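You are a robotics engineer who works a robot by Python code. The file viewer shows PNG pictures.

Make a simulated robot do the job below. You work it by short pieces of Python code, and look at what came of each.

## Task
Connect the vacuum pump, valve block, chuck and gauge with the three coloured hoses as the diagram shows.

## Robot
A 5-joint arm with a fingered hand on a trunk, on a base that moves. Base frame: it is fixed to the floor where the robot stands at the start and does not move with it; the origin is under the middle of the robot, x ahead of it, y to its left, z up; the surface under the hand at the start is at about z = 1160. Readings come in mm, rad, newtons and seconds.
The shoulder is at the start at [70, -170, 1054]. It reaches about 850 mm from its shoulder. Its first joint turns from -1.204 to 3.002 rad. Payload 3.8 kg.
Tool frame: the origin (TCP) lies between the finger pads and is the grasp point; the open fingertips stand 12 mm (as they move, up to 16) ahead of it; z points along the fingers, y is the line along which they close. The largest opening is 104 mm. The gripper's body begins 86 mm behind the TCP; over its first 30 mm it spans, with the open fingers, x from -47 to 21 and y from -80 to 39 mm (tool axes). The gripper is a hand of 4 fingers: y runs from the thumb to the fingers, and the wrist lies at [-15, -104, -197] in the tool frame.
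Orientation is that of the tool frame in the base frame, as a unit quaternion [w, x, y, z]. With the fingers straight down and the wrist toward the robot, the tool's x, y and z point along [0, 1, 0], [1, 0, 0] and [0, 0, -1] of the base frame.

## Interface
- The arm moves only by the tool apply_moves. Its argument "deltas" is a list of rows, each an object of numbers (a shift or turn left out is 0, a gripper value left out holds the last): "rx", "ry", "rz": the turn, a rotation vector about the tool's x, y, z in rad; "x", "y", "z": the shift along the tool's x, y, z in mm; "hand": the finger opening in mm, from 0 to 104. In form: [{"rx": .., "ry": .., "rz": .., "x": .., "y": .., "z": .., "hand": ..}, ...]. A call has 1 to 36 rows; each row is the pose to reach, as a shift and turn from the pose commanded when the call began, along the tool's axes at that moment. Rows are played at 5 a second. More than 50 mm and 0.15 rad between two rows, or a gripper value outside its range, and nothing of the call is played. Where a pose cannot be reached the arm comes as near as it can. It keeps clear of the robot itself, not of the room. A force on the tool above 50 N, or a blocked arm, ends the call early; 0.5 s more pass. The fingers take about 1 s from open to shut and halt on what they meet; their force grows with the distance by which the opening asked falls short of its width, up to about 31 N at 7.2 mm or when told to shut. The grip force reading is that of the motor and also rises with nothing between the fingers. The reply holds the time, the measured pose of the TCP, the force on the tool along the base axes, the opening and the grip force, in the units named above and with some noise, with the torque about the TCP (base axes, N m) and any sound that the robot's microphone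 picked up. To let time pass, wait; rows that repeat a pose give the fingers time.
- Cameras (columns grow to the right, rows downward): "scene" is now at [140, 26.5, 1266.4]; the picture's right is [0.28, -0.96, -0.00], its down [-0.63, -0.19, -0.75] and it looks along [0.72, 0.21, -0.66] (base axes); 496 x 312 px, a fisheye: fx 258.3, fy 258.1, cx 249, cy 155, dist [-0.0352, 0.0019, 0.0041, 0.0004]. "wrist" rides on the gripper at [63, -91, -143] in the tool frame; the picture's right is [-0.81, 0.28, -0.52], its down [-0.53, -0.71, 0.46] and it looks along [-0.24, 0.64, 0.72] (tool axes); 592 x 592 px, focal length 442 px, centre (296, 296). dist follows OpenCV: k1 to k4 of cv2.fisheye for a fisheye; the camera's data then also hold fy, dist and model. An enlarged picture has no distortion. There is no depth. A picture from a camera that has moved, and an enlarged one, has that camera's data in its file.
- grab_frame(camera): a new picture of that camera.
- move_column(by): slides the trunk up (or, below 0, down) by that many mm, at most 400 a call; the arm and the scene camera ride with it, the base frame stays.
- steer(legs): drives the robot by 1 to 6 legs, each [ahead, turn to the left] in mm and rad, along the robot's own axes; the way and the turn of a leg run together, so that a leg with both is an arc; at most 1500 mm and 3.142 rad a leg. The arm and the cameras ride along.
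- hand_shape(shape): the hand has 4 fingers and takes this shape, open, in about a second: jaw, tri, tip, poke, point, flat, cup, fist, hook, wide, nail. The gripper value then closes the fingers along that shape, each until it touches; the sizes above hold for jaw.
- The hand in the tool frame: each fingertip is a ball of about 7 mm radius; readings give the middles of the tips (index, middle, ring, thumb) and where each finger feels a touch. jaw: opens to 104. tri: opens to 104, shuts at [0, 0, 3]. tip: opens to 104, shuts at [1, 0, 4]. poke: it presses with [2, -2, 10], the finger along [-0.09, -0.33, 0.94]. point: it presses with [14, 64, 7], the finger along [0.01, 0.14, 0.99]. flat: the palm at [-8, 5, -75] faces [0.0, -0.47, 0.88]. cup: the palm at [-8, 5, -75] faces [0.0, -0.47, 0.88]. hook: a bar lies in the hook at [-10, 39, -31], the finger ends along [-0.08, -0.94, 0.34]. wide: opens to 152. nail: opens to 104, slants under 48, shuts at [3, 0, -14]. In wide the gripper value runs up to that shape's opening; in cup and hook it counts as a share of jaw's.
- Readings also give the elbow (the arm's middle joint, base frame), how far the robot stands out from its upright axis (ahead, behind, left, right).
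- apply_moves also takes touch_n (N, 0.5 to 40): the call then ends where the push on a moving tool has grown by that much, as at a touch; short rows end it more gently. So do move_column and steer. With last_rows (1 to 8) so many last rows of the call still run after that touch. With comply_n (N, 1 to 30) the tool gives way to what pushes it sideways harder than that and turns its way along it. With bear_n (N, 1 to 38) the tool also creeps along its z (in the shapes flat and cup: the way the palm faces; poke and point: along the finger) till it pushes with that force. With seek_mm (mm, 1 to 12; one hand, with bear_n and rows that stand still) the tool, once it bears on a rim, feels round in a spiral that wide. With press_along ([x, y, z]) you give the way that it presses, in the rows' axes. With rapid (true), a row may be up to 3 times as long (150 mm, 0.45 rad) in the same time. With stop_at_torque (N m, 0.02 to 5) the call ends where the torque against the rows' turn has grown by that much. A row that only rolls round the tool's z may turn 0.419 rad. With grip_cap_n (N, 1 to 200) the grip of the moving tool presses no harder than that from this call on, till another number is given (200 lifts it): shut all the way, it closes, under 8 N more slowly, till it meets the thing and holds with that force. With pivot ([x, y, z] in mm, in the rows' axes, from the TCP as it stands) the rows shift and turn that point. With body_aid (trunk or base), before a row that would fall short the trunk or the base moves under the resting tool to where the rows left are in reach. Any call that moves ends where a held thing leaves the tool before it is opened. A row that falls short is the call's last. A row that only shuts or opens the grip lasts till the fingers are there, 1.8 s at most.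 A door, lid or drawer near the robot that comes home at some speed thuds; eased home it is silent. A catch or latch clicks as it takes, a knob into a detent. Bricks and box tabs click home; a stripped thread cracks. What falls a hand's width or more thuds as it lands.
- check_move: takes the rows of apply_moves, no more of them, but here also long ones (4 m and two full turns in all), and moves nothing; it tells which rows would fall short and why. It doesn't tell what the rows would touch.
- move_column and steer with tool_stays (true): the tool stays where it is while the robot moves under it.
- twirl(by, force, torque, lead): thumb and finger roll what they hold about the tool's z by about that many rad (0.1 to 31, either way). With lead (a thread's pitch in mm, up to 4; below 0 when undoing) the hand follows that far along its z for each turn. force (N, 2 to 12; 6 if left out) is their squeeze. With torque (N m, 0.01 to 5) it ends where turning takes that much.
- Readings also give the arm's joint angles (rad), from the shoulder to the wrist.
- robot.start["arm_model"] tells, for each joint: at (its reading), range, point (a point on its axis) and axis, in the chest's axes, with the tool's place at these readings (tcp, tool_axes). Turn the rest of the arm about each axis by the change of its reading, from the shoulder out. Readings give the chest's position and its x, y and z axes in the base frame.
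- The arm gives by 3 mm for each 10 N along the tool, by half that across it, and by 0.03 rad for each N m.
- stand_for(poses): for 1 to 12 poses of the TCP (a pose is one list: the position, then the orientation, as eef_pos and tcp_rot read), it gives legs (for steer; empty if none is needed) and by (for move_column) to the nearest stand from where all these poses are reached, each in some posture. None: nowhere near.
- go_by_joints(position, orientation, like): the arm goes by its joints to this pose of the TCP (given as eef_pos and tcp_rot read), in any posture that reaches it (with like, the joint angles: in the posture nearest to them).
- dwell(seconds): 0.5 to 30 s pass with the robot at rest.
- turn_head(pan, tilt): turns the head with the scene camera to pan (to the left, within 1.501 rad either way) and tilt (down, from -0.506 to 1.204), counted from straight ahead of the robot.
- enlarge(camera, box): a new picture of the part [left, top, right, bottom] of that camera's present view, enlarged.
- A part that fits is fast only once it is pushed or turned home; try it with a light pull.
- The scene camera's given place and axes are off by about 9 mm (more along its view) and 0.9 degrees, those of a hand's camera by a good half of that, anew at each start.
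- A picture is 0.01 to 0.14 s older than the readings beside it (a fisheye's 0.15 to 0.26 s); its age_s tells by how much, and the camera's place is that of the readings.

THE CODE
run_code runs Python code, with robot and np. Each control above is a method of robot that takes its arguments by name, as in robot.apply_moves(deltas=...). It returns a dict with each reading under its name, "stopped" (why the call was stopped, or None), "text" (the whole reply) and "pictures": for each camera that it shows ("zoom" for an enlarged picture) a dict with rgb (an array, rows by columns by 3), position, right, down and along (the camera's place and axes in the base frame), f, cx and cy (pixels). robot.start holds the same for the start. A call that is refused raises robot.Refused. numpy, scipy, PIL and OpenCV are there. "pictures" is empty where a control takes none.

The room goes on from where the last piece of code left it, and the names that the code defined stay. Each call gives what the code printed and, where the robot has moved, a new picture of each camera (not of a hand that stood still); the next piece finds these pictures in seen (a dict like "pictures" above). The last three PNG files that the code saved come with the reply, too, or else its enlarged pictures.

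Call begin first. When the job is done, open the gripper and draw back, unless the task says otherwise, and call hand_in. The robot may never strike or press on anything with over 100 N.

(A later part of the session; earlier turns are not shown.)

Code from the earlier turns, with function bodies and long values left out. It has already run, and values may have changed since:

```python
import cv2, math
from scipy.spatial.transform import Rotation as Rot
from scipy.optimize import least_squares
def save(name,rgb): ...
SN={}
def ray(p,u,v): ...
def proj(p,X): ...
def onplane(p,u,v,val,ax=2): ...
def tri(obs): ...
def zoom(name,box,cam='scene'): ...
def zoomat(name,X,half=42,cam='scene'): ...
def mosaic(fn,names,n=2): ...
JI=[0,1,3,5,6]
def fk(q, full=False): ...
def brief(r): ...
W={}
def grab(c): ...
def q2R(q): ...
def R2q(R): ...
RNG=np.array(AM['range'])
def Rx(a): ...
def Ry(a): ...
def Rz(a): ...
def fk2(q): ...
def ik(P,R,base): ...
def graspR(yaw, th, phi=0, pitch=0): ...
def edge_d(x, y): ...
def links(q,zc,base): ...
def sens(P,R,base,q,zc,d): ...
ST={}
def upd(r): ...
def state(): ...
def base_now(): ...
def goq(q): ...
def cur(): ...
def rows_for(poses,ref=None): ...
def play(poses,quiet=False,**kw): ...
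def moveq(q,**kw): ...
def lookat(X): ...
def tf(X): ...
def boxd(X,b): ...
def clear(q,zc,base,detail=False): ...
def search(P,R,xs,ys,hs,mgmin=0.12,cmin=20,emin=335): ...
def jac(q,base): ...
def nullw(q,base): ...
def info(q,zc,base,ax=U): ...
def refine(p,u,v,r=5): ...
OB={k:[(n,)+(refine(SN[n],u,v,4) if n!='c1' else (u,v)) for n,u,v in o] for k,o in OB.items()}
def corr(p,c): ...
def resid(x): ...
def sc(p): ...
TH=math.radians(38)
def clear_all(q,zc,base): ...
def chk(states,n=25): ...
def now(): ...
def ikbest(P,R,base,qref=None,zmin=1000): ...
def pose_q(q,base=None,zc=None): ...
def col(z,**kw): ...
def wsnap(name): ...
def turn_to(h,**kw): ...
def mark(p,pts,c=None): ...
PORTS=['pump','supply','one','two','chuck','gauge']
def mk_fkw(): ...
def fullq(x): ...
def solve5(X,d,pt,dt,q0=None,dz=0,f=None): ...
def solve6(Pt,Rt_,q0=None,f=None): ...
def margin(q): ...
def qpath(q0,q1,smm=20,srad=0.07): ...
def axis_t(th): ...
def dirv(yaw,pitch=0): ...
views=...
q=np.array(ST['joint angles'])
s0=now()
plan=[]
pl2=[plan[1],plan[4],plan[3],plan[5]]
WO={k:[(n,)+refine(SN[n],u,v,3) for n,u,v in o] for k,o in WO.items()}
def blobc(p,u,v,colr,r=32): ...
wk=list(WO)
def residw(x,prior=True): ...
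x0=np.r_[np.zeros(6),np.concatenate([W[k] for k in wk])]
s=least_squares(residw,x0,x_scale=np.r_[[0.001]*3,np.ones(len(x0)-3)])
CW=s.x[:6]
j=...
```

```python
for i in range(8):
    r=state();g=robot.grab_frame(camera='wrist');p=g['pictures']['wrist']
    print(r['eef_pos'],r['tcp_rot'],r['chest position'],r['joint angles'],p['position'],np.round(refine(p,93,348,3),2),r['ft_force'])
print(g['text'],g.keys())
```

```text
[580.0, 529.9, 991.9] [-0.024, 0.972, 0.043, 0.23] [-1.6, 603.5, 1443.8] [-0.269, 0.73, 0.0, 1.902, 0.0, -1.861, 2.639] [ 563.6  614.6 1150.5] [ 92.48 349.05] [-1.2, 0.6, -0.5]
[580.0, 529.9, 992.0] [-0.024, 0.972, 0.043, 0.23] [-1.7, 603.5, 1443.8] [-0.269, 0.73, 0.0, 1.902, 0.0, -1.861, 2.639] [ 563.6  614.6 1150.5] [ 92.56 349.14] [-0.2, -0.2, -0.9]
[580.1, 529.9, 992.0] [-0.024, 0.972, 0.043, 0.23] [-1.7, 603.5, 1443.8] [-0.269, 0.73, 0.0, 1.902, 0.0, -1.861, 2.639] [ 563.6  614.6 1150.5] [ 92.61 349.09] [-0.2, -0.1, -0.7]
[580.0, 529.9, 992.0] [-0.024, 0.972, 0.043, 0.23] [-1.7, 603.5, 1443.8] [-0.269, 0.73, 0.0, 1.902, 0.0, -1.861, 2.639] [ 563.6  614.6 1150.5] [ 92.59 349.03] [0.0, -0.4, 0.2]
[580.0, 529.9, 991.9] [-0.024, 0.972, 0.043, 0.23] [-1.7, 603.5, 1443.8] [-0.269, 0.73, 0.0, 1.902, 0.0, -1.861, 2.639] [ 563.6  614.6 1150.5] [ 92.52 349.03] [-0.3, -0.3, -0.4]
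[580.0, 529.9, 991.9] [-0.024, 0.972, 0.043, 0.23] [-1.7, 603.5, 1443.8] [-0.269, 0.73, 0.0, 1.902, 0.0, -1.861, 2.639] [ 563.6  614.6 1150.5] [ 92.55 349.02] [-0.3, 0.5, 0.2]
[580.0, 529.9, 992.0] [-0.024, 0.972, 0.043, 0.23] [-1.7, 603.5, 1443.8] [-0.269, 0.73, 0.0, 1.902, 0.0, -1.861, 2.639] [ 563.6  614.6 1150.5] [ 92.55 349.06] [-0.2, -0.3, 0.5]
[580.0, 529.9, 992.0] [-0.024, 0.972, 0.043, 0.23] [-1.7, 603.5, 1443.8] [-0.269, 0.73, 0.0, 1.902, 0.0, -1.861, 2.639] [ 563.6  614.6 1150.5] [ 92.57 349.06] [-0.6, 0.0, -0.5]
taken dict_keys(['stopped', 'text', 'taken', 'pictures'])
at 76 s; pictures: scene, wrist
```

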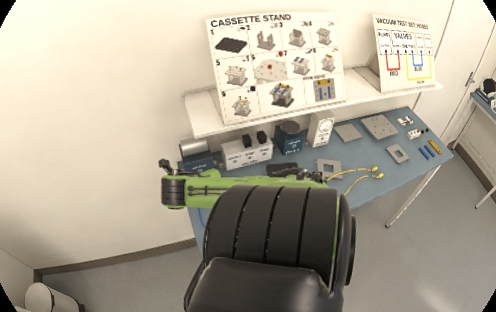

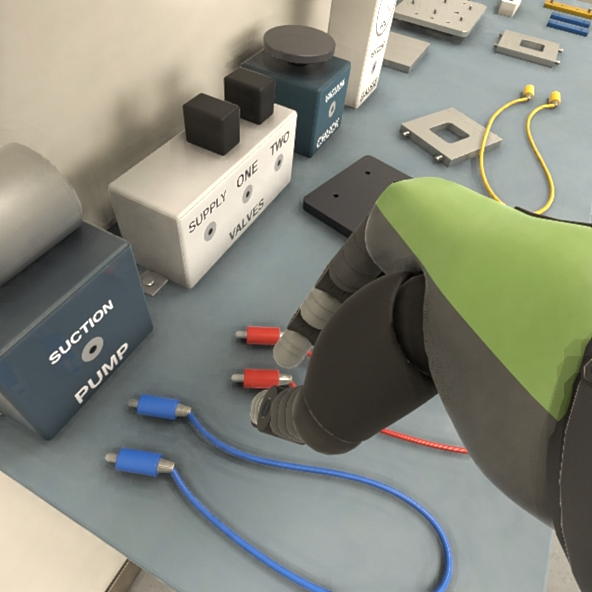

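```python
Ms=[];ts=[]
for k in ['k1','k2','k3','k4','k5','k6','k7']:
    P,R=SN[k]['tool'];Ms.append(R.T@np.column_stack([SN[k]['right'],SN[k]['down'],SN[k]['along']]));ts.append(R.T@(SN[k]['position']-P))
Uu,_,Vt=np.linalg.svd(np.mean(Ms,0));MC0=Uu@Vt;TC0=np.mean(ts,0)
def wc(p,c=None,tool=None):
    p=SN[p] if isinstance(p,str) else p;c=CW if c is None else c
    P,R=p['tool'] if tool is None else tool
    M=R@MC0@Rot.from_rotvec(c[:3]).as_matrix();q=dict(p);q['position']=P+R@(TC0+MC0@c[3:6]);q['right'],q['down'],q['along']=M.T;return q
def residw(x):
    out=[];cs={n:wc(n,x[:6]) for n in set(o[0] for k in wk for o in WO[k])}
    for i,k in enumerate(wk):
        for n,u,v in WO[k]: out+=list((proj(cs[n],x[6+3*i:9+3*i])-[u,v]))
    pr=np.concatenate([(x[6+3*i:9+3*i]-W[k])/6 for i,k in enumerate(wk)])
    return np.r_[out,x[:3]/0.012,x[3:6]/4,pr]
s=least_squares(residw,x0,x_scale=np.r_[[0.001]*3,np.ones(len(x0)-3)]);CW=s.x[:6];print(CW,np.sqrt(np.mean(s.fun**2)))
j=0
for i,k in enumerate(wk):
    print(k,s.x[6+3*i:9+3*i].round(1),(s.x[6+3*i:9+3*i]-W[k]).round(1),[(o[0],s.fun[j+2*m:j+2*m+2].round(1).tolist()) for m,o in enumerate(WO[k])]);j+=2*len(WO[k])
I3=(np.zeros(3),np.eye(3))
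p=wc('k7',tool=I3);im=p['rgb'].copy()
p0=wc('k7',np.zeros(6),I3)
for t in ST['fingertips']:
    u,v=proj(p,t);L=np.linalg.norm(p['position']-t);cv2.circle(im,(int(u*16),int(v*16)),int(16*7.5*442/L),(255,0,255),1,shift=4)
    u,v=proj(p0,t);cv2.circle(im,(int(u*16),int(v*16)),int(16*7.5*442/L),(0,255,0),1,shift=4)
save('t.png',cv2.resize(im[300:480,200:380],None,fx=4,fy=4,interpolation=cv2.INTER_CUBIC));print(ST['fingertips'])
```

```text
[ 0.003  0.007  0.004  3.402 -1.09  -9.356] 0.7230576190352167
pump [718.8 512.8 899.8] [ 4.2  1.8 -5.4] [('k1', [1.2, -0.7]), ('k2', [1.8, -0.8]), ('k3', [-0.8, -0.5]), ('k4', [-0.1, 1.1]), ('k5', [-0.3, 0.3]), ('k7', [-1.5, 0.5])]
supply [703.1 380.2 901.4] [ 2.   3.5 -2.6] [('k2', [1.2, -0.2]), ('k3', [-1.0, -0.0]), ('k4', [-0.1, 0.4]), ('k5', [0.3, 0.0]), ('k6', [-0.0, -0.7]), ('k7', [-0.7, 0.7])]
one [697.6 319.1 899.9] [ 2.5  1.7 -3.6] [('k1', [0.3, -0.4]), ('k2', [1.0, -0.1]), ('k3', [-0.7, -0.1]), ('k4', [0.1, 0.6]), ('k5', [-0.1, 0.1]), ('k6', [-0.1, -0.7]), ('k7', [-0.6, 0.5])]
two [691.2 259.1 899.6] [ 2.2  1.  -3.5] [('k1', [0.2, -0.4]), ('k2', [1.0, -0.2]), ('k3', [-0.6, -0.1]), ('k4', [0.1, 0.4]), ('k5', [-0.2, 0.1]), ('k6', [-0.1, -0.6]), ('k7', [-0.5, 0.7])]
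chuck [673.8 128.3 899.2] [-1.9 -1.3 -3.2] [('k1', [2.8, 0.2]), ('k2', [0.3, -0.8]), ('k3', [-0.6, -0.2]), ('k5', [-1.0, 0.6]), ('k6', [-0.3, -0.2]), ('k7', [-1.6, 0.8])]
h1 [630.9 241.5 868.5] [ 1.8  0.8 -3.4] [('k1', [0.3, -0.5]), ('k4', [0.2, 0.5]), ('k5', [0.1, 0.1]), ('k6', [-0.2, -0.8]), ('k7', [-0.5, 0.7])]
blue1 [662.3 556.2 867.7] [ 1.3  2.6 -0.9] [('k2', [1.7, -0.9]), ('k3', [-1.5, -1.0]), ('k4', [0.1, 0.9]), ('k5', [0.7, 0.6]), ('k7', [-1.1, 0.5])]
blue2 [670.9 519.7 868.6] [0.  3.8 0.2] [('k2', [1.6, -0.5]), ('k3', [-1.3, -0.6]), ('k4', [0.2, 0.5]), ('k7', [-0.7, 0.6])]
[[-0.6, 14.2, 4.0], [-8.3, -3.9, -46.9], [-25.3, -7.2, -56.2], [-0.6, -15.0, 2.6]]
at 76 s; pictures: t.png
```

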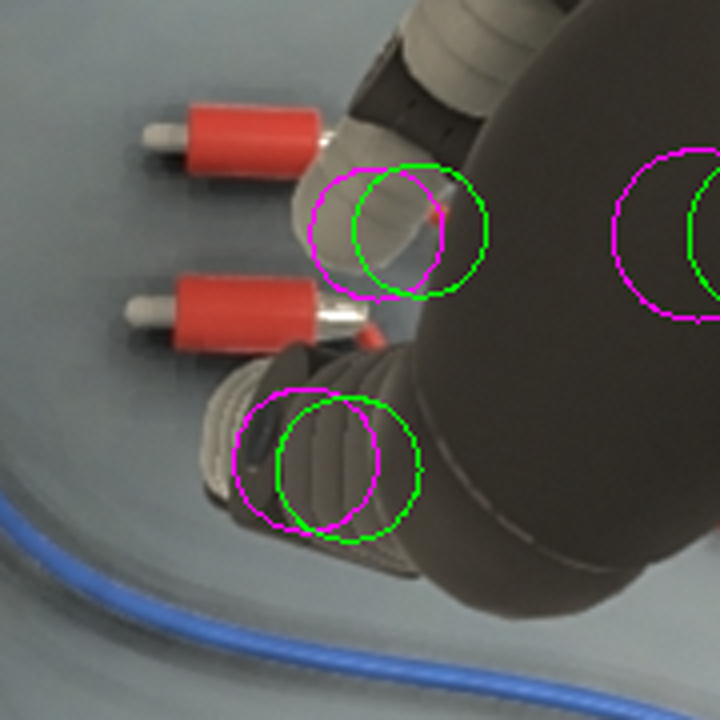

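```python
def hand(w,**kw):
    return upd(robot.apply_moves(deltas=[{'hand':float(w)}]*2,**kw))
def wzoom(name,box):
    p=dict(robot.enlarge(camera='wrist',box=[int(b) for b in box])['pictures']['zoom']);p['tool']=cur();p['tips']=ST['fingertips'];SN[name]=p;return p
ims=[]
for w,box in [(14,[225,320,345,440]),(50,[215,280,415,480])]:
    hand(w);state();p=wzoom('f%d'%w,box);im=p['rgb'].copy();pc=wc(p,tool=I3)
    for t in (ST['fingertips'][0],ST['fingertips'][3]):
        u,v=proj(pc,t);L=np.linalg.norm(pc['position']-t);cv2.circle(im,(int(u*16),int(v*16)),int(16*7.5*p['f']/L),(255,0,255),1,shift=4);print(w,t,u,v,7.5*p['f']/L)
    ims.append(im)
mosaic('t.png',ims,2)
```

```text
14 [-0.6, 14.2, 4.0] 339.42844304396885 187.53042888484165 81.42556435128141
14 [-0.6, -15.0, 2.6] 251.86588021833165 467.3285968659784 88.18183103868394
50 [-0.8, 32.8, 4.0] 265.52135397412627 138.91361136559627 46.377477901600436
50 [1.0, -32.9, 2.9] 127.69290986307531 517.9027380589256 55.063500054883534
at 78 s; pictures: scene, wrist, t.png
```

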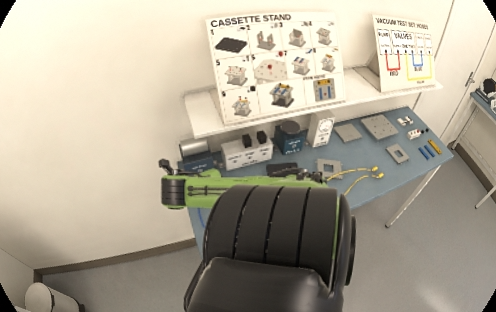

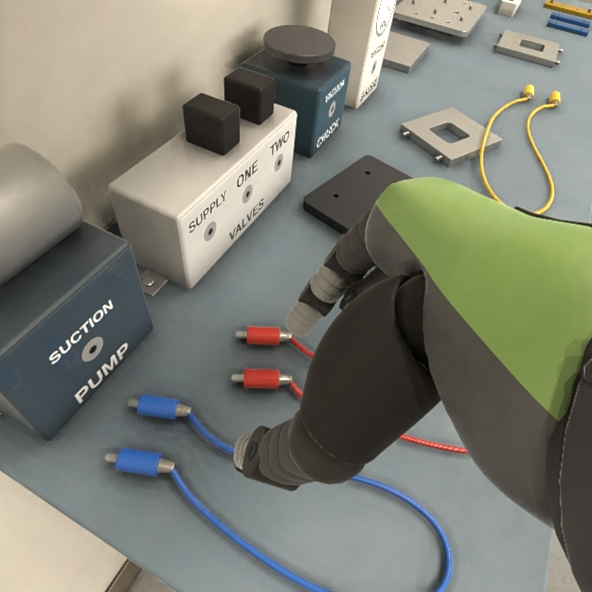

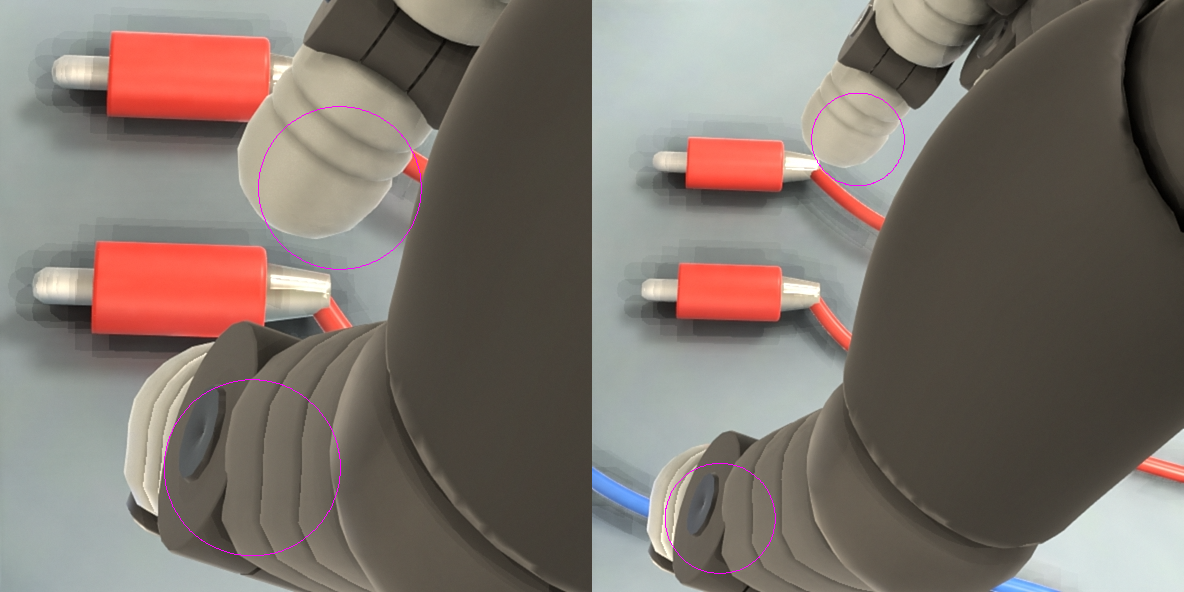

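```python
FO=[('f14',0,316,160),('f14',3,218,438),('f50',0,254,123),('f50',3,114,503)]
def residw(x):
    out=[];cs={n:wc(n,x[:6]) for n in set(o[0] for k in wk for o in WO[k])}
    for i,k in enumerate(wk):
        for n,u,v in WO[k]: out+=list((proj(cs[n],x[6+3*i:9+3*i])-[u,v]))
    pr=np.concatenate([(x[6+3*i:9+3*i]-W[k])/6 for i,k in enumerate(wk)])
    fo=np.concatenate([(proj(wc(n,x[:6],I3),SN[n]['tips'][t])-[u,v])*442/SN[n]['f']*(1.5 if t==0 else 0.7) for n,t,u,v in FO])
    return np.r_[out,x[:3]/0.012,x[3:6]/5,pr,fo]
s=least_squares(residw,x0,x_scale=np.r_[[0.001]*3,np.ones(len(x0)-3)]);CW=s.x[:6];print(CW,np.sqrt(np.mean(s.fun**2)),s.fun[-8:])
j=0;WW={}
for i,k in enumerate(wk):
    WW[k]=s.x[6+3*i:9+3*i]
    print(k,WW[k].round(1),tf(WW[k]).round(1),(WW[k]-W[k]).round(1),[(o[0],s.fun[j+2*m:j+2*m+2].round(1).tolist()) for m,o in enumerate(WO[k])]);j+=2*len(WO[k])
p=wc('f14')
for nm,pts_ in [('red1',[(33,286),(94,287),(267,291),(331,292)]),('red2',[(53,71),(109,73),(270,77)])]:
    X=np.array([onplane(p,u,v,866) for u,v in pts_]);d=X[0]-X[-1];print(nm,X.round(1).tolist(),np.linalg.norm(np.diff(X,axis=0),axis=1),math.degrees(math.atan2(d[1],d[0])))
    L=(X[1]-p['position'])@p['along'];print('dia',92*L/p['f'],'stem',37*L/p['f'])
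```

```text
[ 0.002  0.005  0.003  5.901  1.169 -8.989] 0.7252577134130391 [ 0.366  0.324  1.181  0.077 -0.394  0.376 -0.723 -0.797]
pump [716.2 513.9 898.2] [660.7 583.5 898.2] [ 1.6  2.8 -6.9] [('k1', [1.0, -0.6]), ('k2', [1.6, -0.6]), ('k3', [-0.9, -0.5]), ('k4', [0.1, 1.0]), ('k5', [-0.3, 0.3]), ('k7', [-1.3, 0.4])]
supply [700.7 381.5 899.7] [658.7 450.2 899.7] [-0.4  4.8 -4.3] [('k2', [1.1, -0.2]), ('k3', [-1.1, -0.0]), ('k4', [-0.1, 0.4]), ('k5', [0.2, 0.0]), ('k6', [0.2, -0.9]), ('k7', [-0.8, 0.8])]
one [695.6 320.2 897.8] [659.7 388.7 897.8] [ 0.4  2.8 -5.7] [('k1', [0.4, -0.5]), ('k2', [1.0, -0.1]), ('k3', [-0.7, -0.1]), ('k4', [0.1, 0.6]), ('k5', [-0.2, 0.2]), ('k6', [0.0, -0.8]), ('k7', [-0.7, 0.6])]
two [689.4 260.1 897.4] [659.6 328.2 897.4] [ 0.3  1.9 -5.8] [('k1', [0.3, -0.5]), ('k2', [1.0, -0.2]), ('k3', [-0.5, -0.1]), ('k4', [0.1, 0.4]), ('k5', [-0.3, 0.1]), ('k6', [-0.0, -0.6]), ('k7', [-0.7, 0.8])]
chuck [672.2 129.  896.7] [655.8 196.1 896.7] [-3.5 -0.6 -5.7] [('k1', [3.0, 0.0]), ('k2', [0.3, -0.8]), ('k3', [-0.5, -0.3]), ('k5', [-1.2, 0.7]), ('k6', [-0.2, -0.2]), ('k7', [-1.8, 0.9])]
h1 [629.1 242.6 866.3] [601.4 304.8 866.3] [-0.1  1.8 -5.7] [('k1', [0.5, -0.5]), ('k4', [0.1, 0.4]), ('k5', [0.0, 0.1]), ('k6', [-0.2, -0.8]), ('k7', [-0.6, 0.8])]
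blue1 [660.  557.  865.7] [600.4 620.7 865.7] [-1.1  3.5 -2.9] [('k2', [1.5, -0.6]), ('k3', [-1.5, -0.9]), ('k4', [0.3, 0.7]), ('k5', [0.5, 0.5]), ('k7', [-1.0, 0.2])]
blue2 [668.7 520.5 866.4] [612.8 585.2 866.4] [-2.2  4.6 -2. ] [('k2', [1.4, -0.4]), ('k3', [-1.3, -0.5]), ('k4', [0.4, 0.4]), ('k7', [-0.6, 0.4])]
red1 [[632.0, 479.7, 866.0], [623.8, 476.1, 866.0], [600.0, 466.2, 866.0], [591.2, 462.4, 866.0]] [ 8.982 25.724  9.609] 22.87636747699569
dia 13.662824466878618 stem 5.494831579070749
red2 [[646.3, 444.1, 866.0], [638.0, 440.7, 866.0], [614.4, 430.6, 866.0]] [ 8.874 25.726] 22.961499843297645
dia 14.679888123895951 stem 5.903868049827719
at 78 s; pictures: none, as the robot has not moved
```

```python
from scipy.spatial import ConvexHull
PL,PD,STEM=25.5,14.0,9.0
def cmask(p,colr):
    im=cv2.GaussianBlur(p['rgb'],(3,3),0).astype(int);R_,G_,B_=im[...,0],im[...,1],im[...,2]
    m={'blue':(B_-R_>55)&(B_-G_>30),'red':(R_-G_>50)&(R_-B_>50),'yellow':(R_-B_>75)&(G_-B_>55)&(R_>G_)}[colr].astype(np.uint8)
    return m
def projN(p,X):
    D=np.asarray(X)-p['position'];z=D@p['along'];return np.stack([p['cx']+p['f']*(D@p['right'])/z,p['cy']+p['f']*(D@p['down'])/z],-1)
def cyl(C,d,a,b,D,n=36):
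    e1=np.cross(d,[0.1,0.3,1]);e1/=np.linalg.norm(e1);e2=np.cross(d,e1);t=np.linspace(0,2*np.pi,n,endpoint=False)
    ring=(np.outer(np.cos(t),e1)+np.outer(np.sin(t),e2))*D/2
    return np.vstack([C+a*d+ring,C+b*d+ring])
def hulld(p,C,d,pts,L=None,D=None):
    L=L or PL;D=D or PD
    h=ConvexHull(projN(p,cyl(C,d,-L/2,L/2,D)));return (pts@h.equations[:,:2].T+h.equations[:,2]).max(1)
def contour(p,colr,C,n=160):
    m=cmask(p,colr);u,v=projN(p,C);sc_=p['f']/((C-p['position'])@p['along'])
    k=max(3,int(sc_*5.5)|1);mo=cv2.morphologyEx(m,cv2.MORPH_OPEN,cv2.getStructuringElement(cv2.MORPH_ELLIPSE,(k,k)))
    nn,lab,st,cen=cv2.connectedComponentsWithStats(m)
    ok=[i for i in range(1,nn) if mo[lab==i].any()]
    i=min(ok,key=lambda i:np.hypot(*(np.argwhere((lab==i)&(mo>0)).mean(0)[::-1]-[u,v])))
    mm=((lab==i)&(cv2.dilate(mo,np.ones((k,k),np.uint8))>0)).astype(np.uint8)
    c=max(cv2.findContours(mm,cv2.RETR_EXTERNAL,cv2.CHAIN_APPROX_NONE)[0],key=len)[:,0,:].astype(float)
    Hh,Ww=m.shape;c=c[(c[:,0]>1)&(c[:,0]<Ww-2)&(c[:,1]>1)&(c[:,1]<Hh-2)]
    return c[np.linspace(0,len(c)-1,min(n,len(c))).astype(int)],sc_
def draw_plug(p,C,d,im=None):
    im=p['rgb'].copy() if im is None else im
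    for a,b,D in [(-PL/2,PL/2,PD),(PL/2,PL/2+STEM,5.7)]:
        q=projN(p,cyl(C,d,a,b,D));h=ConvexHull(q);cv2.polylines(im,[(q[h.vertices]*16).astype(np.int32)],True,(255,0,255),1,shift=4)
    return im
def fit_flat(ps,colr,C0,yaw0,z=None,size=False):
    cs=[contour(p,colr,np.array(C0,float)) for p in ps]
    def res(x):
        C=np.array([x[0],x[1],x[3] if z is None else z]);d=dirv(x[2]);L,D=(x[4],x[5]) if size else (PL,PD)
        r=np.concatenate([(hulld(p,C,d,c,L,D)+0.5)/s for p,(c,s) in zip(ps,cs)]);return np.r_[np.where(r>0,r*1.5,r),0.01*(x[3]-C0[2]),0.01*(x[4]-PL),0.01*(x[5]-PD)]
    x=np.array([C0[0],C0[1],yaw0,C0[2],PL,PD])
    for fs in (2.0,0.3):
        s=least_squares(res,x,loss='cauchy',f_scale=fs,x_scale=[1,1,0.05,1,1,1]);x=s.x
    if size: print('size',x[4:])
    return np.array([x[0],x[1],x[3] if z is None else z]),x[2],float(np.median(np.abs(s.fun)))
print(fit_flat([wc(k) for k in ['k2','k3','k4','k7']],'blue',WW['blue2'],0.2,size=True))
print(fit_flat([wc(k) for k in ['k2','k3','k4','k5','k7']],'blue',WW['blue1'],0.2,size=True))
print(fit_flat([wc('f50')],'red',[612,471,866],0.4,z=866,size=True))
hand(23);print(ST['fingertips'],ST['gripper_width'])
```

```text
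size [23.093 13.142]
(array([666.566, 521.693, 870.606]), np.float64(0.24033089345255906), 0.3001845930031658)
size [23.745 13.175]
(array([657.802, 557.956, 871.237]), np.float64(0.2397003842868766), 0.2678270547648671)
size [25.626 13.796]
(array([612.229, 471.303, 866.   ]), np.float64(0.3875012137659616), 0.08031728870605852)
[[0.3, 18.5, 3.8], [-8.2, -4.4, -47.2], [-25.0, -6.3, -54.6], [0.2, -18.8, 2.8]] 18.8
at 80 s; pictures: scene, wrist
```

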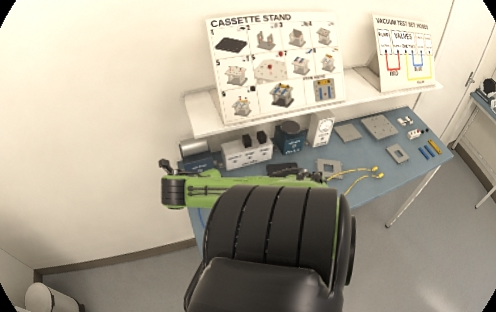

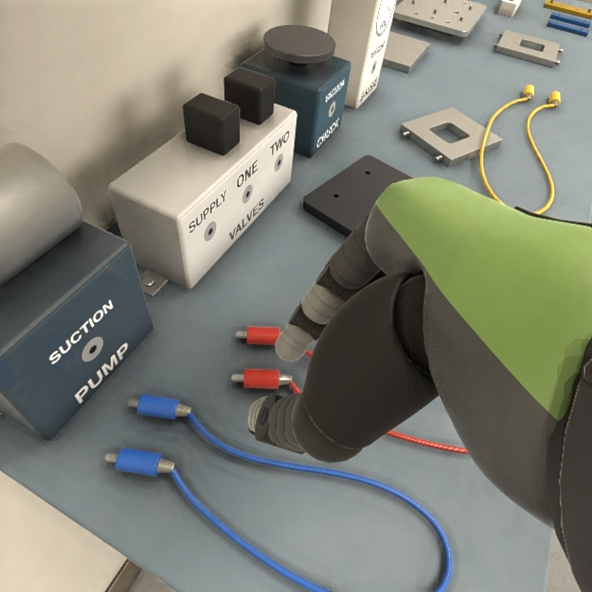

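```python
def go(q,zc,quiet=False,need=(20,8)):
    s0=now();b=s0[2];opts=[]
    for t in (0,0.25,0.5,0.75,1):
        zm=s0[1]+(zc-s0[1])*t;path=[s0,(s0[0],zm,b),(q,zm,b),(q,zc,b)];w=chk(path,12)
        opts.append((min(w[0][0]-need[0],w[1][0]-need[1],30)+ (1 if t in(0,1) else 0)+0.001*zm,zm,w))
    sc_,zm,w=max(opts,key=lambda o:o[0])
    if w[0][0]<need[0] or w[1][0]<need[1] or margin(q)<0.03: print('NOT CLEAR',opts,margin(q));raise RuntimeError('not clear')
    if abs(zm-s0[1])>3: col(zm)
    r=moveq(q,quiet=True)
    if abs(zc-zm)>3: r=col(zc)
    if not quiet: print(w);brief(r)
def tipmid(): t=np.array(ST['fingertips']);return (t[0]+t[3])/2
def grasp_pose(C,yaw,th=None,back=1.5,up=1.0):
    th=TH if th is None else th
    R=graspR(yaw,th,math.radians(1.2));return np.array(C)-back*dirv(yaw)+[0,0,up]-R@np.array([0,-0.2,3.3]),R
def line6(Pt,Rt_,step=6,**kw):
    P,R=cur();n=max(1,int(math.ceil(max(np.linalg.norm(Pt-P)/step,Rot.from_matrix(R.T@Rt_).magnitude()/0.05))))
    rv=Rot.from_matrix(R.T@Rt_).as_rotvec()
    return play([(P+(Pt-P)*t,R@Rot.from_rotvec(rv*t).as_matrix()) for t in np.linspace(0,1,n+1)[1:]],**kw)
C=np.array([668.5,520.5,866.5]);yaw=0.24
Pg,Rg=grasp_pose(C,yaw)
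q,dz,e=solve6(Pg+[0,0,30],Rg,np.array([-0.35,0.93,0,1.78,0,-1.52,2.73]));print(q,dz,e)
go(q,ST['chest position'][2]+dz);state();print(cur()[0]-Pg,Rot.from_matrix(cur()[1]@Rg.T).as_rotvec())
p=wzoom('g1',[160,320,360,520]);pc=wc(p)
Cn,yn,e=fit_flat([pc],'blue',C,yaw,z=866.5,size=True);print(Cn,yn,e)
save('t.png',draw_plug(pc,Cn,dirv(yn)))
```

```text
[-0.3    0.907  0.     1.807  0.    -1.575  2.702] -124.9987057282724 1.189908727116756e-13
[(45, 'shelf', 1, np.float64(1.0)), (27, 'table', 2, np.float64(1.0))]
{'stopped': None, 'time_s': 84.2, 'eef_pos': [665.1, 519.7, 903.1], 'tcp_rot': [-0.047, 0.939, 0.111, 0.321], 'ft_force': [0.4, 0.2, 0.4], 'moment': [-0.03, 0.03, 0.03], 'gripper_width': 19.6, 'grip_force': 0.0, 'joint angles': [-0.298, 0.908, 0.0, 1.81, 0.0, -1.578, 2.697], 'robot x, y, heading': [-1.1, 605.4, 0.882], 'chest position': [-1.9, 604.5, 1319.9]}
[ 0.17   0.387 32.704] [-0.002  0.002  0.002]
size [25.499 25.482]
[656.922 566.266 866.5  ] 1.895991441779992 0.8214492879746654
at 85 s; pictures: scene, wrist, t.png
```

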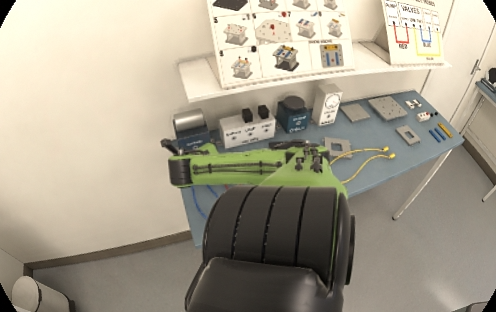

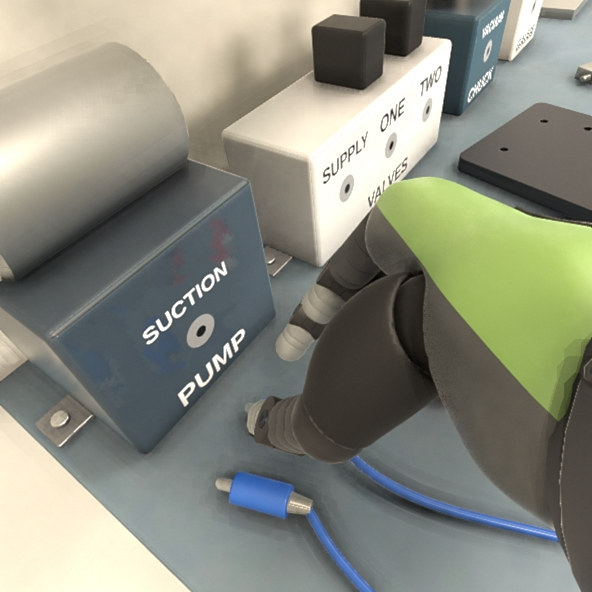

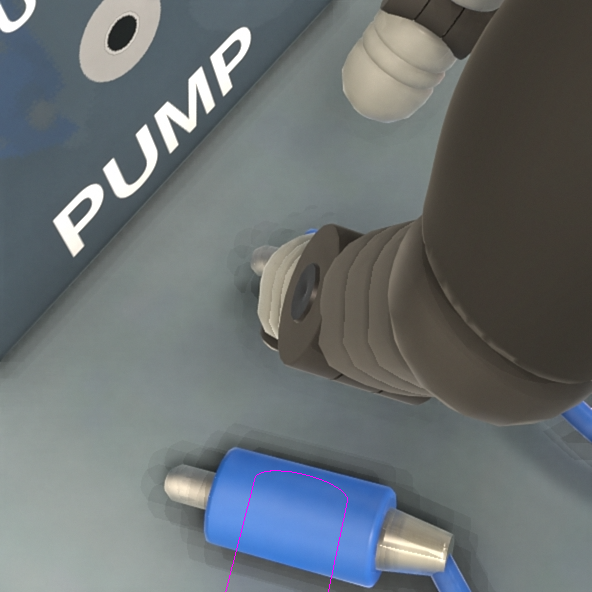

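```python
print(fit_flat([pc],'blue',WW['blue1'],0.24,z=866.5,size=True))
im1=draw_plug(pc,C,dirv(yaw));im1=draw_plug(pc,WW['blue1'],dirv(yaw),im1)
r=upd(robot.move_column(by=float(Pg[2]+15-cur()[0][2]),touch_n=4));brief(r);state()
p=wzoom('g2',[160,320,360,520]);pc=wc(p)
mosaic('t.png',[im1,draw_plug(pc,C,dirv(yaw))])
```

```text
size [24.471 13.453]
(array([659.04 , 557.246, 866.5  ]), np.float64(0.24016514853165802), 0.0566286085786823)
{'stopped': None, 'time_s': 86.3, 'eef_pos': [666.0, 519.4, 885.6], 'tcp_rot': [-0.048, 0.939, 0.112, 0.32], 'ft_force': [-0.1, -0.2, -0.2], 'moment': [0.0, 0.0, -0.03], 'gripper_width': 19.6, 'grip_force': 0.1, 'joint angles': [-0.298, 0.906, 0.0, 1.805, 0.0, -1.573, 2.697], 'robot x, y, heading': [-1.1, 605.4, 0.882], 'chest position': [-1.4, 604.6, 1304.3]}
at 87 s; pictures: scene, wrist, t.png
```

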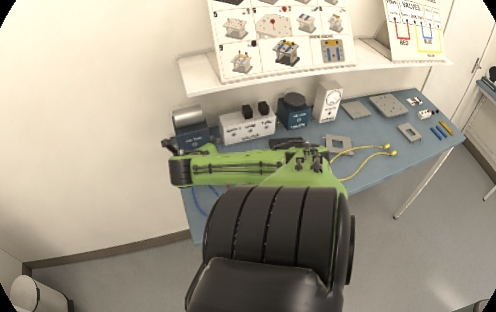

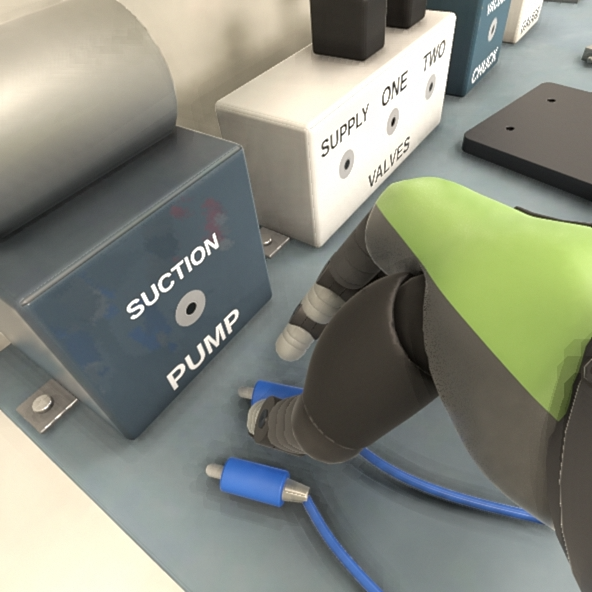

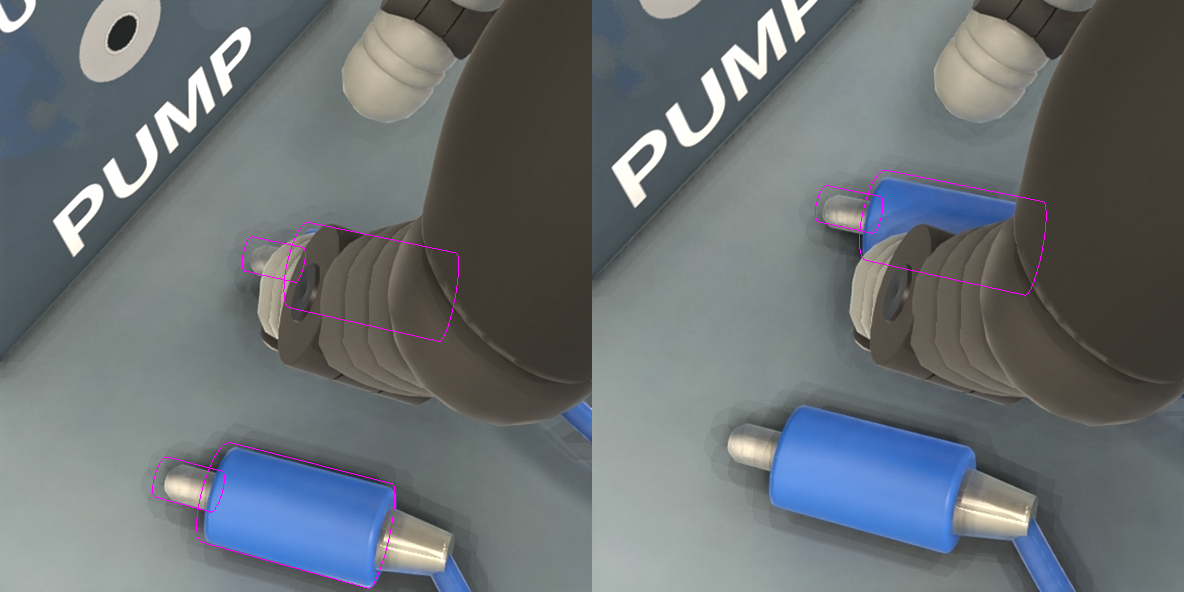

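```python
r=upd(robot.move_column(by=-13,touch_n=2.5));brief(r)
if not r['stopped']:
    for i in range(5):
        r=upd(robot.move_column(by=-3,touch_n=2.0));print(r['eef_pos'],r['ft_force'],r['stopped']);r2=state();print('  ',r2['eef_pos'],r2['ft_force'],[l for l in r2['text'].split('\n') if 'touch' in l])
        if r['stopped'] or r2['ft_force'][2]>1.5: break
print(ST['text'])
p=wzoom('g3',[160,300,360,500])
```

```text
{'stopped': None, 'time_s': 88.5, 'eef_pos': [665.9, 520.2, 871.3], 'tcp_rot': [-0.049, 0.939, 0.112, 0.32], 'ft_force': [0.1, 0.6, 0.2], 'moment': [0.0, 0.01, 0.02], 'gripper_width': 19.6, 'grip_force': 0.1, 'joint angles': [-0.297, 0.902, 0.0, 1.801, 0.0, -1.571, 2.693], 'robot x, y, heading': [-1.1, 605.4, 0.882], 'chest position': [-1.2, 604.4, 1290.4]}
[665.0, 520.3, 869.7] [0.5, -0.2, 0.1] None
   [665.1, 520.1, 869.5] [0.6, -0.2, -0.4] []
[666.7, 519.6, 865.0] [0.1, -0.3, -0.5] None
   [666.6, 519.6, 865.0] [-0.1, -0.5, 0.2] []
[665.6, 519.4, 861.6] [0.4, 0.1, 0.9] None
   [665.7, 519.5, 861.7] [0.3, 0.9, 1.0] ['touch: [[-4.8, 18.9, 11.4], -, -, -]']
[665.9, 519.3, 861.6] [-0.1, 0.2, 0.6] the force on the tool changed by as much as was asked; the commanded pose is now the measured one
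   [665.9, 519.5, 861.5] [0.9, -1.0, 1.4] ['touch: [-, -, -, [-6.4, -20.8, 12.3]]']
time_s: 93.5
eef_pos: [665.9, 519.5, 861.5]
tcp_rot: [-0.047, 0.939, 0.112, 0.322]
ft_force: [0.9, -1.0, 1.4]
mean force: [0.45, -0.47, 0.79]
moment: [0.01, 0.02, 0.01]
gripper_width: 22.8
grip_force: 0.0
shape: tip
fingertips: [[0.1, 17.4, 3.6], [-8.2, -4.4, -47.2], [-25.0, -6.3, -54.6], [0.2, -18.8, 2.8]]
touch: [-, -, -, [-6.4, -20.8, 12.3]]
joint angles: [-0.298, 0.908, 0.0, 1.81, 0.0, -1.578, 2.698]
elbow: [358.5, 353.8, 1067.9]
trunk travel left (down, up): [-734.0, 206.0]
robot x, y, heading: [-1.1, 605.4, 0.882]
stands out: [397.0, 272.0, 309.0, 600.0]
chest position: [-1.8, 604.1, 1279.0]
chest axes: [[0.637, 0.7709, 0.0001], [-0.7709, 0.637, 0.0002], [0.0001, -0.0002, 1.0]]
head pan, tilt: [-1.328, 0.841]
at 94 s; pictures: scene, wrist, 162_zoom.png
```

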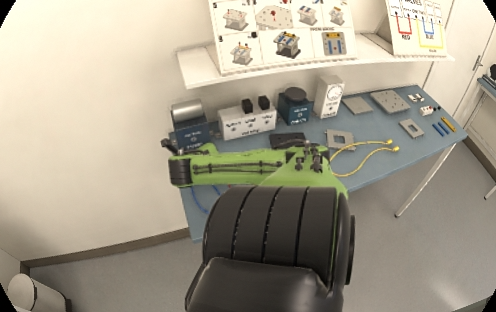

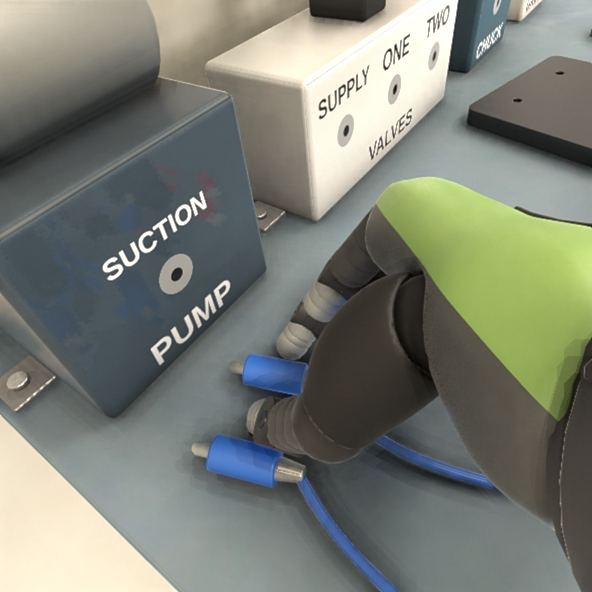

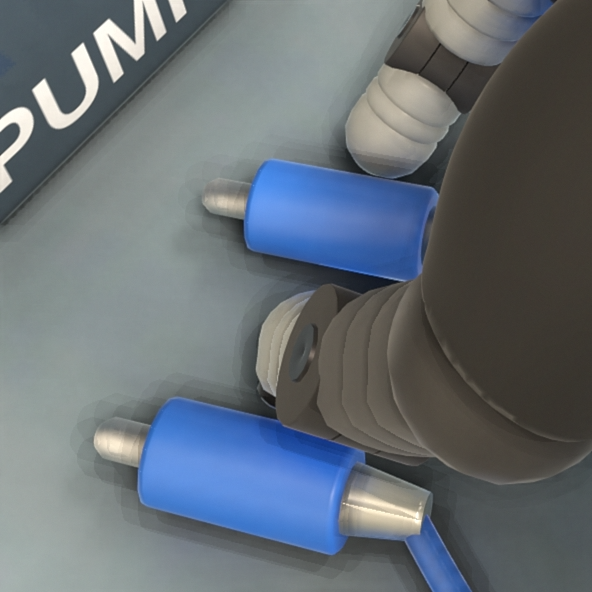

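```python
P,R=cur();print(P+R@[-6.4,-20.8,12.3],P+R@[-4.8,18.9,11.4],[P+R@np.array(t) for t in ST['fingertips']])
wsnap('k8')
for k,(u,v) in {'pump':(177,274),'supply':(346,131),'one':(395,89),'two':(433,56),'h1':(518,100)}.items(): WO[k].append(('k8',)+refine(SN['k8'],u,v,6 if k=='pump' else 4))
ZT=849.6
def fitw():
    global CW,WW
    wk=list(WO)
    def res(x):
        out=[];cs={n:wc(n,x[:6]) for n in set(o[0] for k in wk for o in WO[k])}
        for i,k in enumerate(wk):
            for n,u,v in WO[k]: out+=list((proj(cs[n],x[6+3*i:9+3*i])-[u,v])*442/SN[n]['f'])
        pr=np.concatenate([(x[6+3*i:9+3*i]-W[k])/np.array([8,8,30]) for i,k in enumerate(wk)])
        zz=[(x[8+3*wk.index(k)]-(ZT+7))/0.4 for k in ('blue1','blue2')]
        zp=[x[8+3*wk.index(k)] for k in wk if k in PORTS];zz+=list((np.array(zp)-np.mean(zp))/0.5)
        fo=np.concatenate([(proj(wc(n,x[:6],I3),SN[n]['tips'][t])-[u,v])*442/SN[n]['f']*(1.5 if t==0 else 0.7) for n,t,u,v in FO])
        return np.r_[out,x[:3]/0.012,x[3:6]/5,pr,zz,fo]
    x0=np.r_[np.zeros(6),np.concatenate([W[k] for k in wk])]
    s=least_squares(res,x0,x_scale=np.r_[[0.001]*3,np.ones(len(x0)-3)]);CW=s.x[:6];print(CW,np.sqrt(np.mean(s.fun**2)),s.fun[-8:])
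    j=0;WW={}
    for i,k in enumerate(wk):
        WW[k]=s.x[6+3*i:9+3*i]
        print(k,WW[k].round(1),tf(WW[k]).round(1),[(o[0],s.fun[j+2*m:j+2*m+2].round(1).tolist()) for m,o in enumerate(WO[k])]);j+=2*len(WO[k])
fitw()
for g in ('g1','g2','g3'): print(g,fit_flat([wc(g)],'blue',WW['blue1'],0.24,z=ZT+7,size=True))
pc=wc('g3');Cn,yn,e=fit_flat([pc],'blue',WW['blue2'],0.24,z=ZT+7,size=True);print(Cn,yn,e,'in tool',R.T@(Cn-P),R.T@dirv(yn),'rel tips',Rz(yn).T@(Cn-P-R@tipmid()))
save('t.png',draw_plug(pc,Cn,dirv(yn)))
```

```text
[663.291 540.507 848.203] [673.535 502.122 849.256] [array([672.301, 503.209, 858.443]), array([630.506, 514.724, 893.732]), array([612.757, 512.357, 889.261]), array([663.194, 538.23 , 859.719])]
[-0.002  0.005  0.003  5.82   0.495 -8.29 ] 0.7524386151355426 [ 0.276  0.025  1.105  0.159 -0.433 -0.183 -0.832 -0.567]
pump [717.9 512.9 894.8] [662.5 582.6 894.8] [('k1', [0.2, 0.2]), ('k2', [1.9, -0.7]), ('k3', [-0.3, -0.6]), ('k4', [0.7, 1.2]), ('k5', [-0.8, 0.8]), ('k7', [-1.7, 0.3]), ('k8', [0.1, -0.7])]
supply [703.2 377.9 894.7] [661.5 446.9 894.7] [('k2', [1.2, -0.1]), ('k3', [-0.5, -0.1]), ('k4', [0.4, 0.8]), ('k5', [-0.8, 0.7]), ('k6', [0.2, -0.8]), ('k7', [-1.3, 0.5]), ('k8', [0.3, -0.7])]
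one [696.7 318.  894.7] [661.1 386.6 894.7] [('k1', [0.1, -0.2]), ('k2', [1.0, -0.1]), ('k3', [-0.4, -0.2]), ('k4', [0.5, 0.6]), ('k5', [-0.7, 0.4]), ('k6', [-0.1, -0.4]), ('k7', [-1.0, 0.3]), ('k8', [0.4, -0.4])]
two [690.1 258.3 894.6] [660.5 326.6 894.6] [('k1', [0.2, -0.3]), ('k2', [1.0, -0.1]), ('k3', [-0.4, -0.2]), ('k4', [0.5, 0.3]), ('k5', [-0.6, 0.3]), ('k6', [-0.3, -0.2]), ('k7', [-1.0, 0.5]), ('k8', [0.4, -0.4])]
chuck [672.2 128.9 894.7] [655.8 196.  894.7] [('k1', [3.1, 0.0]), ('k2', [0.4, -0.7]), ('k3', [-0.4, -0.3]), ('k5', [-1.2, 0.6]), ('k6', [-0.4, 0.1]), ('k7', [-2.0, 0.6])]
h1 [629.5 240.2 863. ] [602.1 302.4 863. ] [('k1', [0.4, -0.2]), ('k4', [0.5, 0.4]), ('k5', [-0.4, 0.2]), ('k6', [-0.5, -0.7]), ('k7', [-0.9, 0.4]), ('k8', [0.4, 0.0])]
blue1 [663.1 555.7 856.8] [603.7 619.8 856.8] [('k2', [2.0, -1.4]), ('k3', [0.1, -1.0]), ('k4', [1.4, 1.6]), ('k5', [-1.6, 1.1]), ('k7', [-1.7, 0.4])]
blue2 [672.8 518.  856.7] [617.1 583.2 856.7] [('k2', [1.3, -1.0]), ('k3', [-0.3, -0.6]), ('k4', [0.9, 1.4]), ('k7', [-2.0, 0.5])]
size [25.683 14.111]
g1 (array([662.071, 555.152, 856.6  ]), np.float64(0.24093115102740784), 0.05994191892009701)
size [25.726 14.115]
g2 (array([662.59, 555.06, 856.6 ]), np.float64(0.24029250428211063), 0.051815786286618995)
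size [25.186 13.843]
g3 (array([662.148, 555.838, 856.6  ]), np.float64(0.23474242371473217), 0.06322117201697575)
size [24.261 13.891]
[671.913 518.332 856.6  ] 0.22931557212855438 0.06362481077567042 in tool [1.391 2.659 7.247] [0.788 0.014 0.615] rel tips [ 3.513 -3.272 -2.481]
at 94 s; pictures: t.png
```

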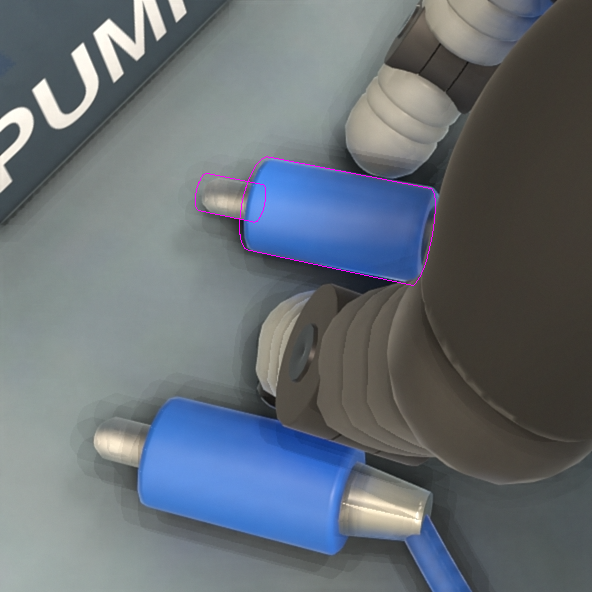

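```python
def touches(): return [l for l in ST['text'].split('\n') if l.startswith('touch')]
P,R=cur()
Rg=graspR(0.235,TH,math.radians(-0.5))
Pg=Cn-2.0*dirv(0.235)-Rg@np.array([0.1,-0.4,3.3]);Pg[2]=862.3
print(Pg-P)
line6(Pg,Rg,step=2);state();print(ST['eef_pos'],ST['ft_force'],touches())
r=upd(robot.apply_moves(deltas=[{'hand':0}]*3,grip_cap_n=12));brief(r);print(ST['fingertips'],touches())
p=wzoom('g4',[200,300,340,440])
```

```text
[ 2.103 -2.492  0.8  ]
{'stopped': None, 'time_s': 94.3, 'eef_pos': [666.9, 515.6, 864.5], 'tcp_rot': [-0.037, 0.94, 0.11, 0.32], 'ft_force': [0.0, -0.7, 0.4], 'moment': [0.02, -0.02, -0.02], 'gripper_width': 22.8, 'grip_force': 0.0, 'joint angles': [-0.291, 0.911, 0.0, 1.805, 0.0, -1.593, 2.688], 'robot x, y, heading': [-1.1, 605.4, 0.882], 'chest position': [-1.7, 604.2, 1279.0]}
  >> joints allow a turn about the tool's z of: [0.0, 0.0]
[666.9, 515.6, 864.5] [-0.3, 0.1, -0.1] []
{'stopped': None, 'time_s': 96.3, 'eef_pos': [666.6, 518.3, 866.9], 'tcp_rot': [-0.038, 0.94, 0.108, 0.322], 'ft_force': [0.9, 0.6, 5.9], 'moment': [0.0, 0.0, -0.01], 'gripper_width': 9.0, 'grip_force': 11.9, 'joint angles': [-0.291, 0.913, 0.0, 1.808, 0.0, -1.599, 2.69], 'robot x, y, heading': [-1.1, 605.4, 0.882], 'chest position': [-3.1, 604.2, 1279.7]}
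  >> mean force: [-0.06, -0.16, 1.61] | touch: [[-2.0, 7.1, 8.4], -, -, [-0.2, -3.2, 5.6]] | joints allow a turn about the tool's z of: [0.0, 0.0]
[[2.1, 7.5, 2.8], [-9.5, -4.2, -53.4], [-25.4, -6.9, -60.1], [2.0, -4.8, 1.1]] ['touch: [[-2.0, 7.1, 8.4], -, -, [-0.2, -3.2, 5.6]]']
at 96 s; pictures: scene, wrist, 168_zoom.png
```

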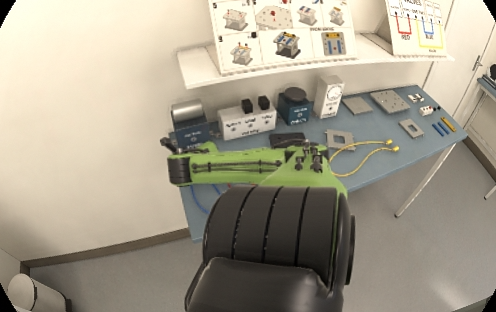

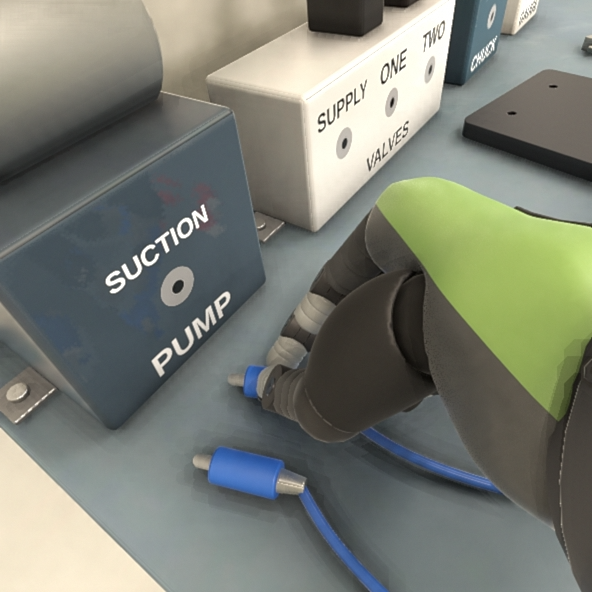

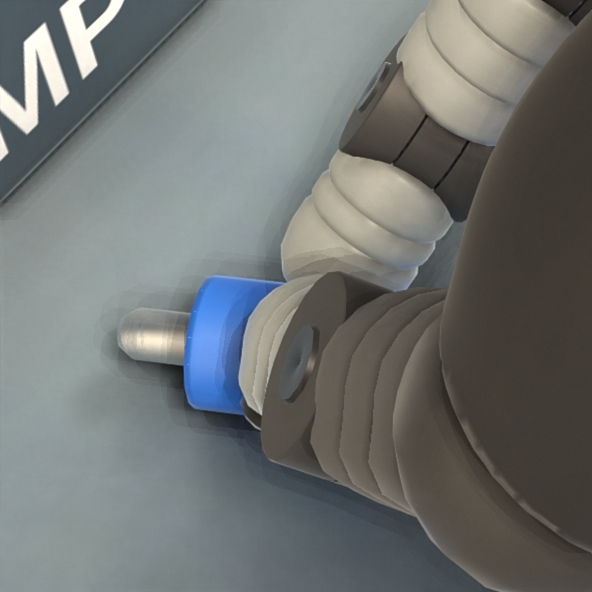

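```python
state();print(ST['text'])
p=wzoom('g5',[200,300,340,440]);pc=wc(p)
im=draw_plug(pc,Cn,dirv(yn));P,R=cur()
for t in (ST['fingertips'][0],ST['fingertips'][3]):
    X=P+R@np.array(t);u,v=proj(pc,X);L=np.linalg.norm(pc['position']-X);cv2.circle(im,(int(u*16),int(v*16)),int(16*7.*p['f']/L),(0,255,0),1,shift=4)
hand(24);state();print(ST['text'])
p=wzoom('g6',[200,300,340,440]);pc=wc(p)
mosaic('t.png',[im,draw_plug(pc,Cn,dirv(yn))])
```

```text
time_s: 96.8
eef_pos: [666.9, 518.1, 867.4]
tcp_rot: [-0.039, 0.939, 0.11, 0.323]
ft_force: [1.7, -1.1, 6.8]
mean force: [1.39, -0.81, 6.76]
moment: [-0.05, 0.01, 0.01]
gripper_width: 7.1
grip_force: 12.0
shape: tip
fingertips: [[1.2, 8.5, 2.8], [-8.6, -3.0, -56.9], [-24.9, -6.2, -64.1], [2.0, -4.8, 1.1]]
touch: [[-2.7, 7.6, 7.3], -, -, [-0.5, -3.5, 6.5]]
joint angles: [-0.291, 0.915, 0.0, 1.808, 0.0, -1.599, 2.69]
elbow: [361.1, 354.9, 1074.8]
trunk travel left (down, up): [-734.0, 206.0]
robot x, y, heading: [-1.1, 605.4, 0.882]
stands out: [399.0, 272.0, 309.0, 596.0]
chest position: [-3.2, 604.2, 1279.7]
chest axes: [[0.6371, 0.7708, 0.0005], [-0.7708, 0.6371, -0.0003], [-0.0006, -0.0002, 1.0]]
head pan, tilt: [-1.328, 0.841]
time_s: 99.4
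eef_pos: [666.4, 517.0, 868.5]
tcp_rot: [-0.037, 0.939, 0.11, 0.323]
ft_force: [-0.1, 0.0, 0.8]
mean force: [-0.24, -0.25, -0.1]
moment: [-0.02, 0.01, -0.03]
gripper_width: 25.8
grip_force: 0.0
shape: tip
fingertips: [[0.2, 19.0, 3.3], [-9.2, -3.7, -46.8], [-25.6, -6.4, -55.0], [0.2, -19.0, 2.8]]
joint angles: [-0.295, 0.918, 0.0, 1.813, 0.0, -1.6, 2.693]
elbow: [361.0, 357.5, 1073.6]
trunk travel left (down, up): [-732.0, 208.0]
robot x, y, heading: [-1.1, 605.4, 0.882]
stands out: [399.0, 272.0, 309.0, 603.0]
chest position: [-0.4, 606.5, 1279.2]
chest axes: [[0.637, 0.7709, 0.0], [-0.7709, 0.637, 0.0003], [0.0002, -0.0002, 1.0]]
head pan, tilt: [-1.328, 0.841]
at 99 s; pictures: scene, wrist, t.png
```

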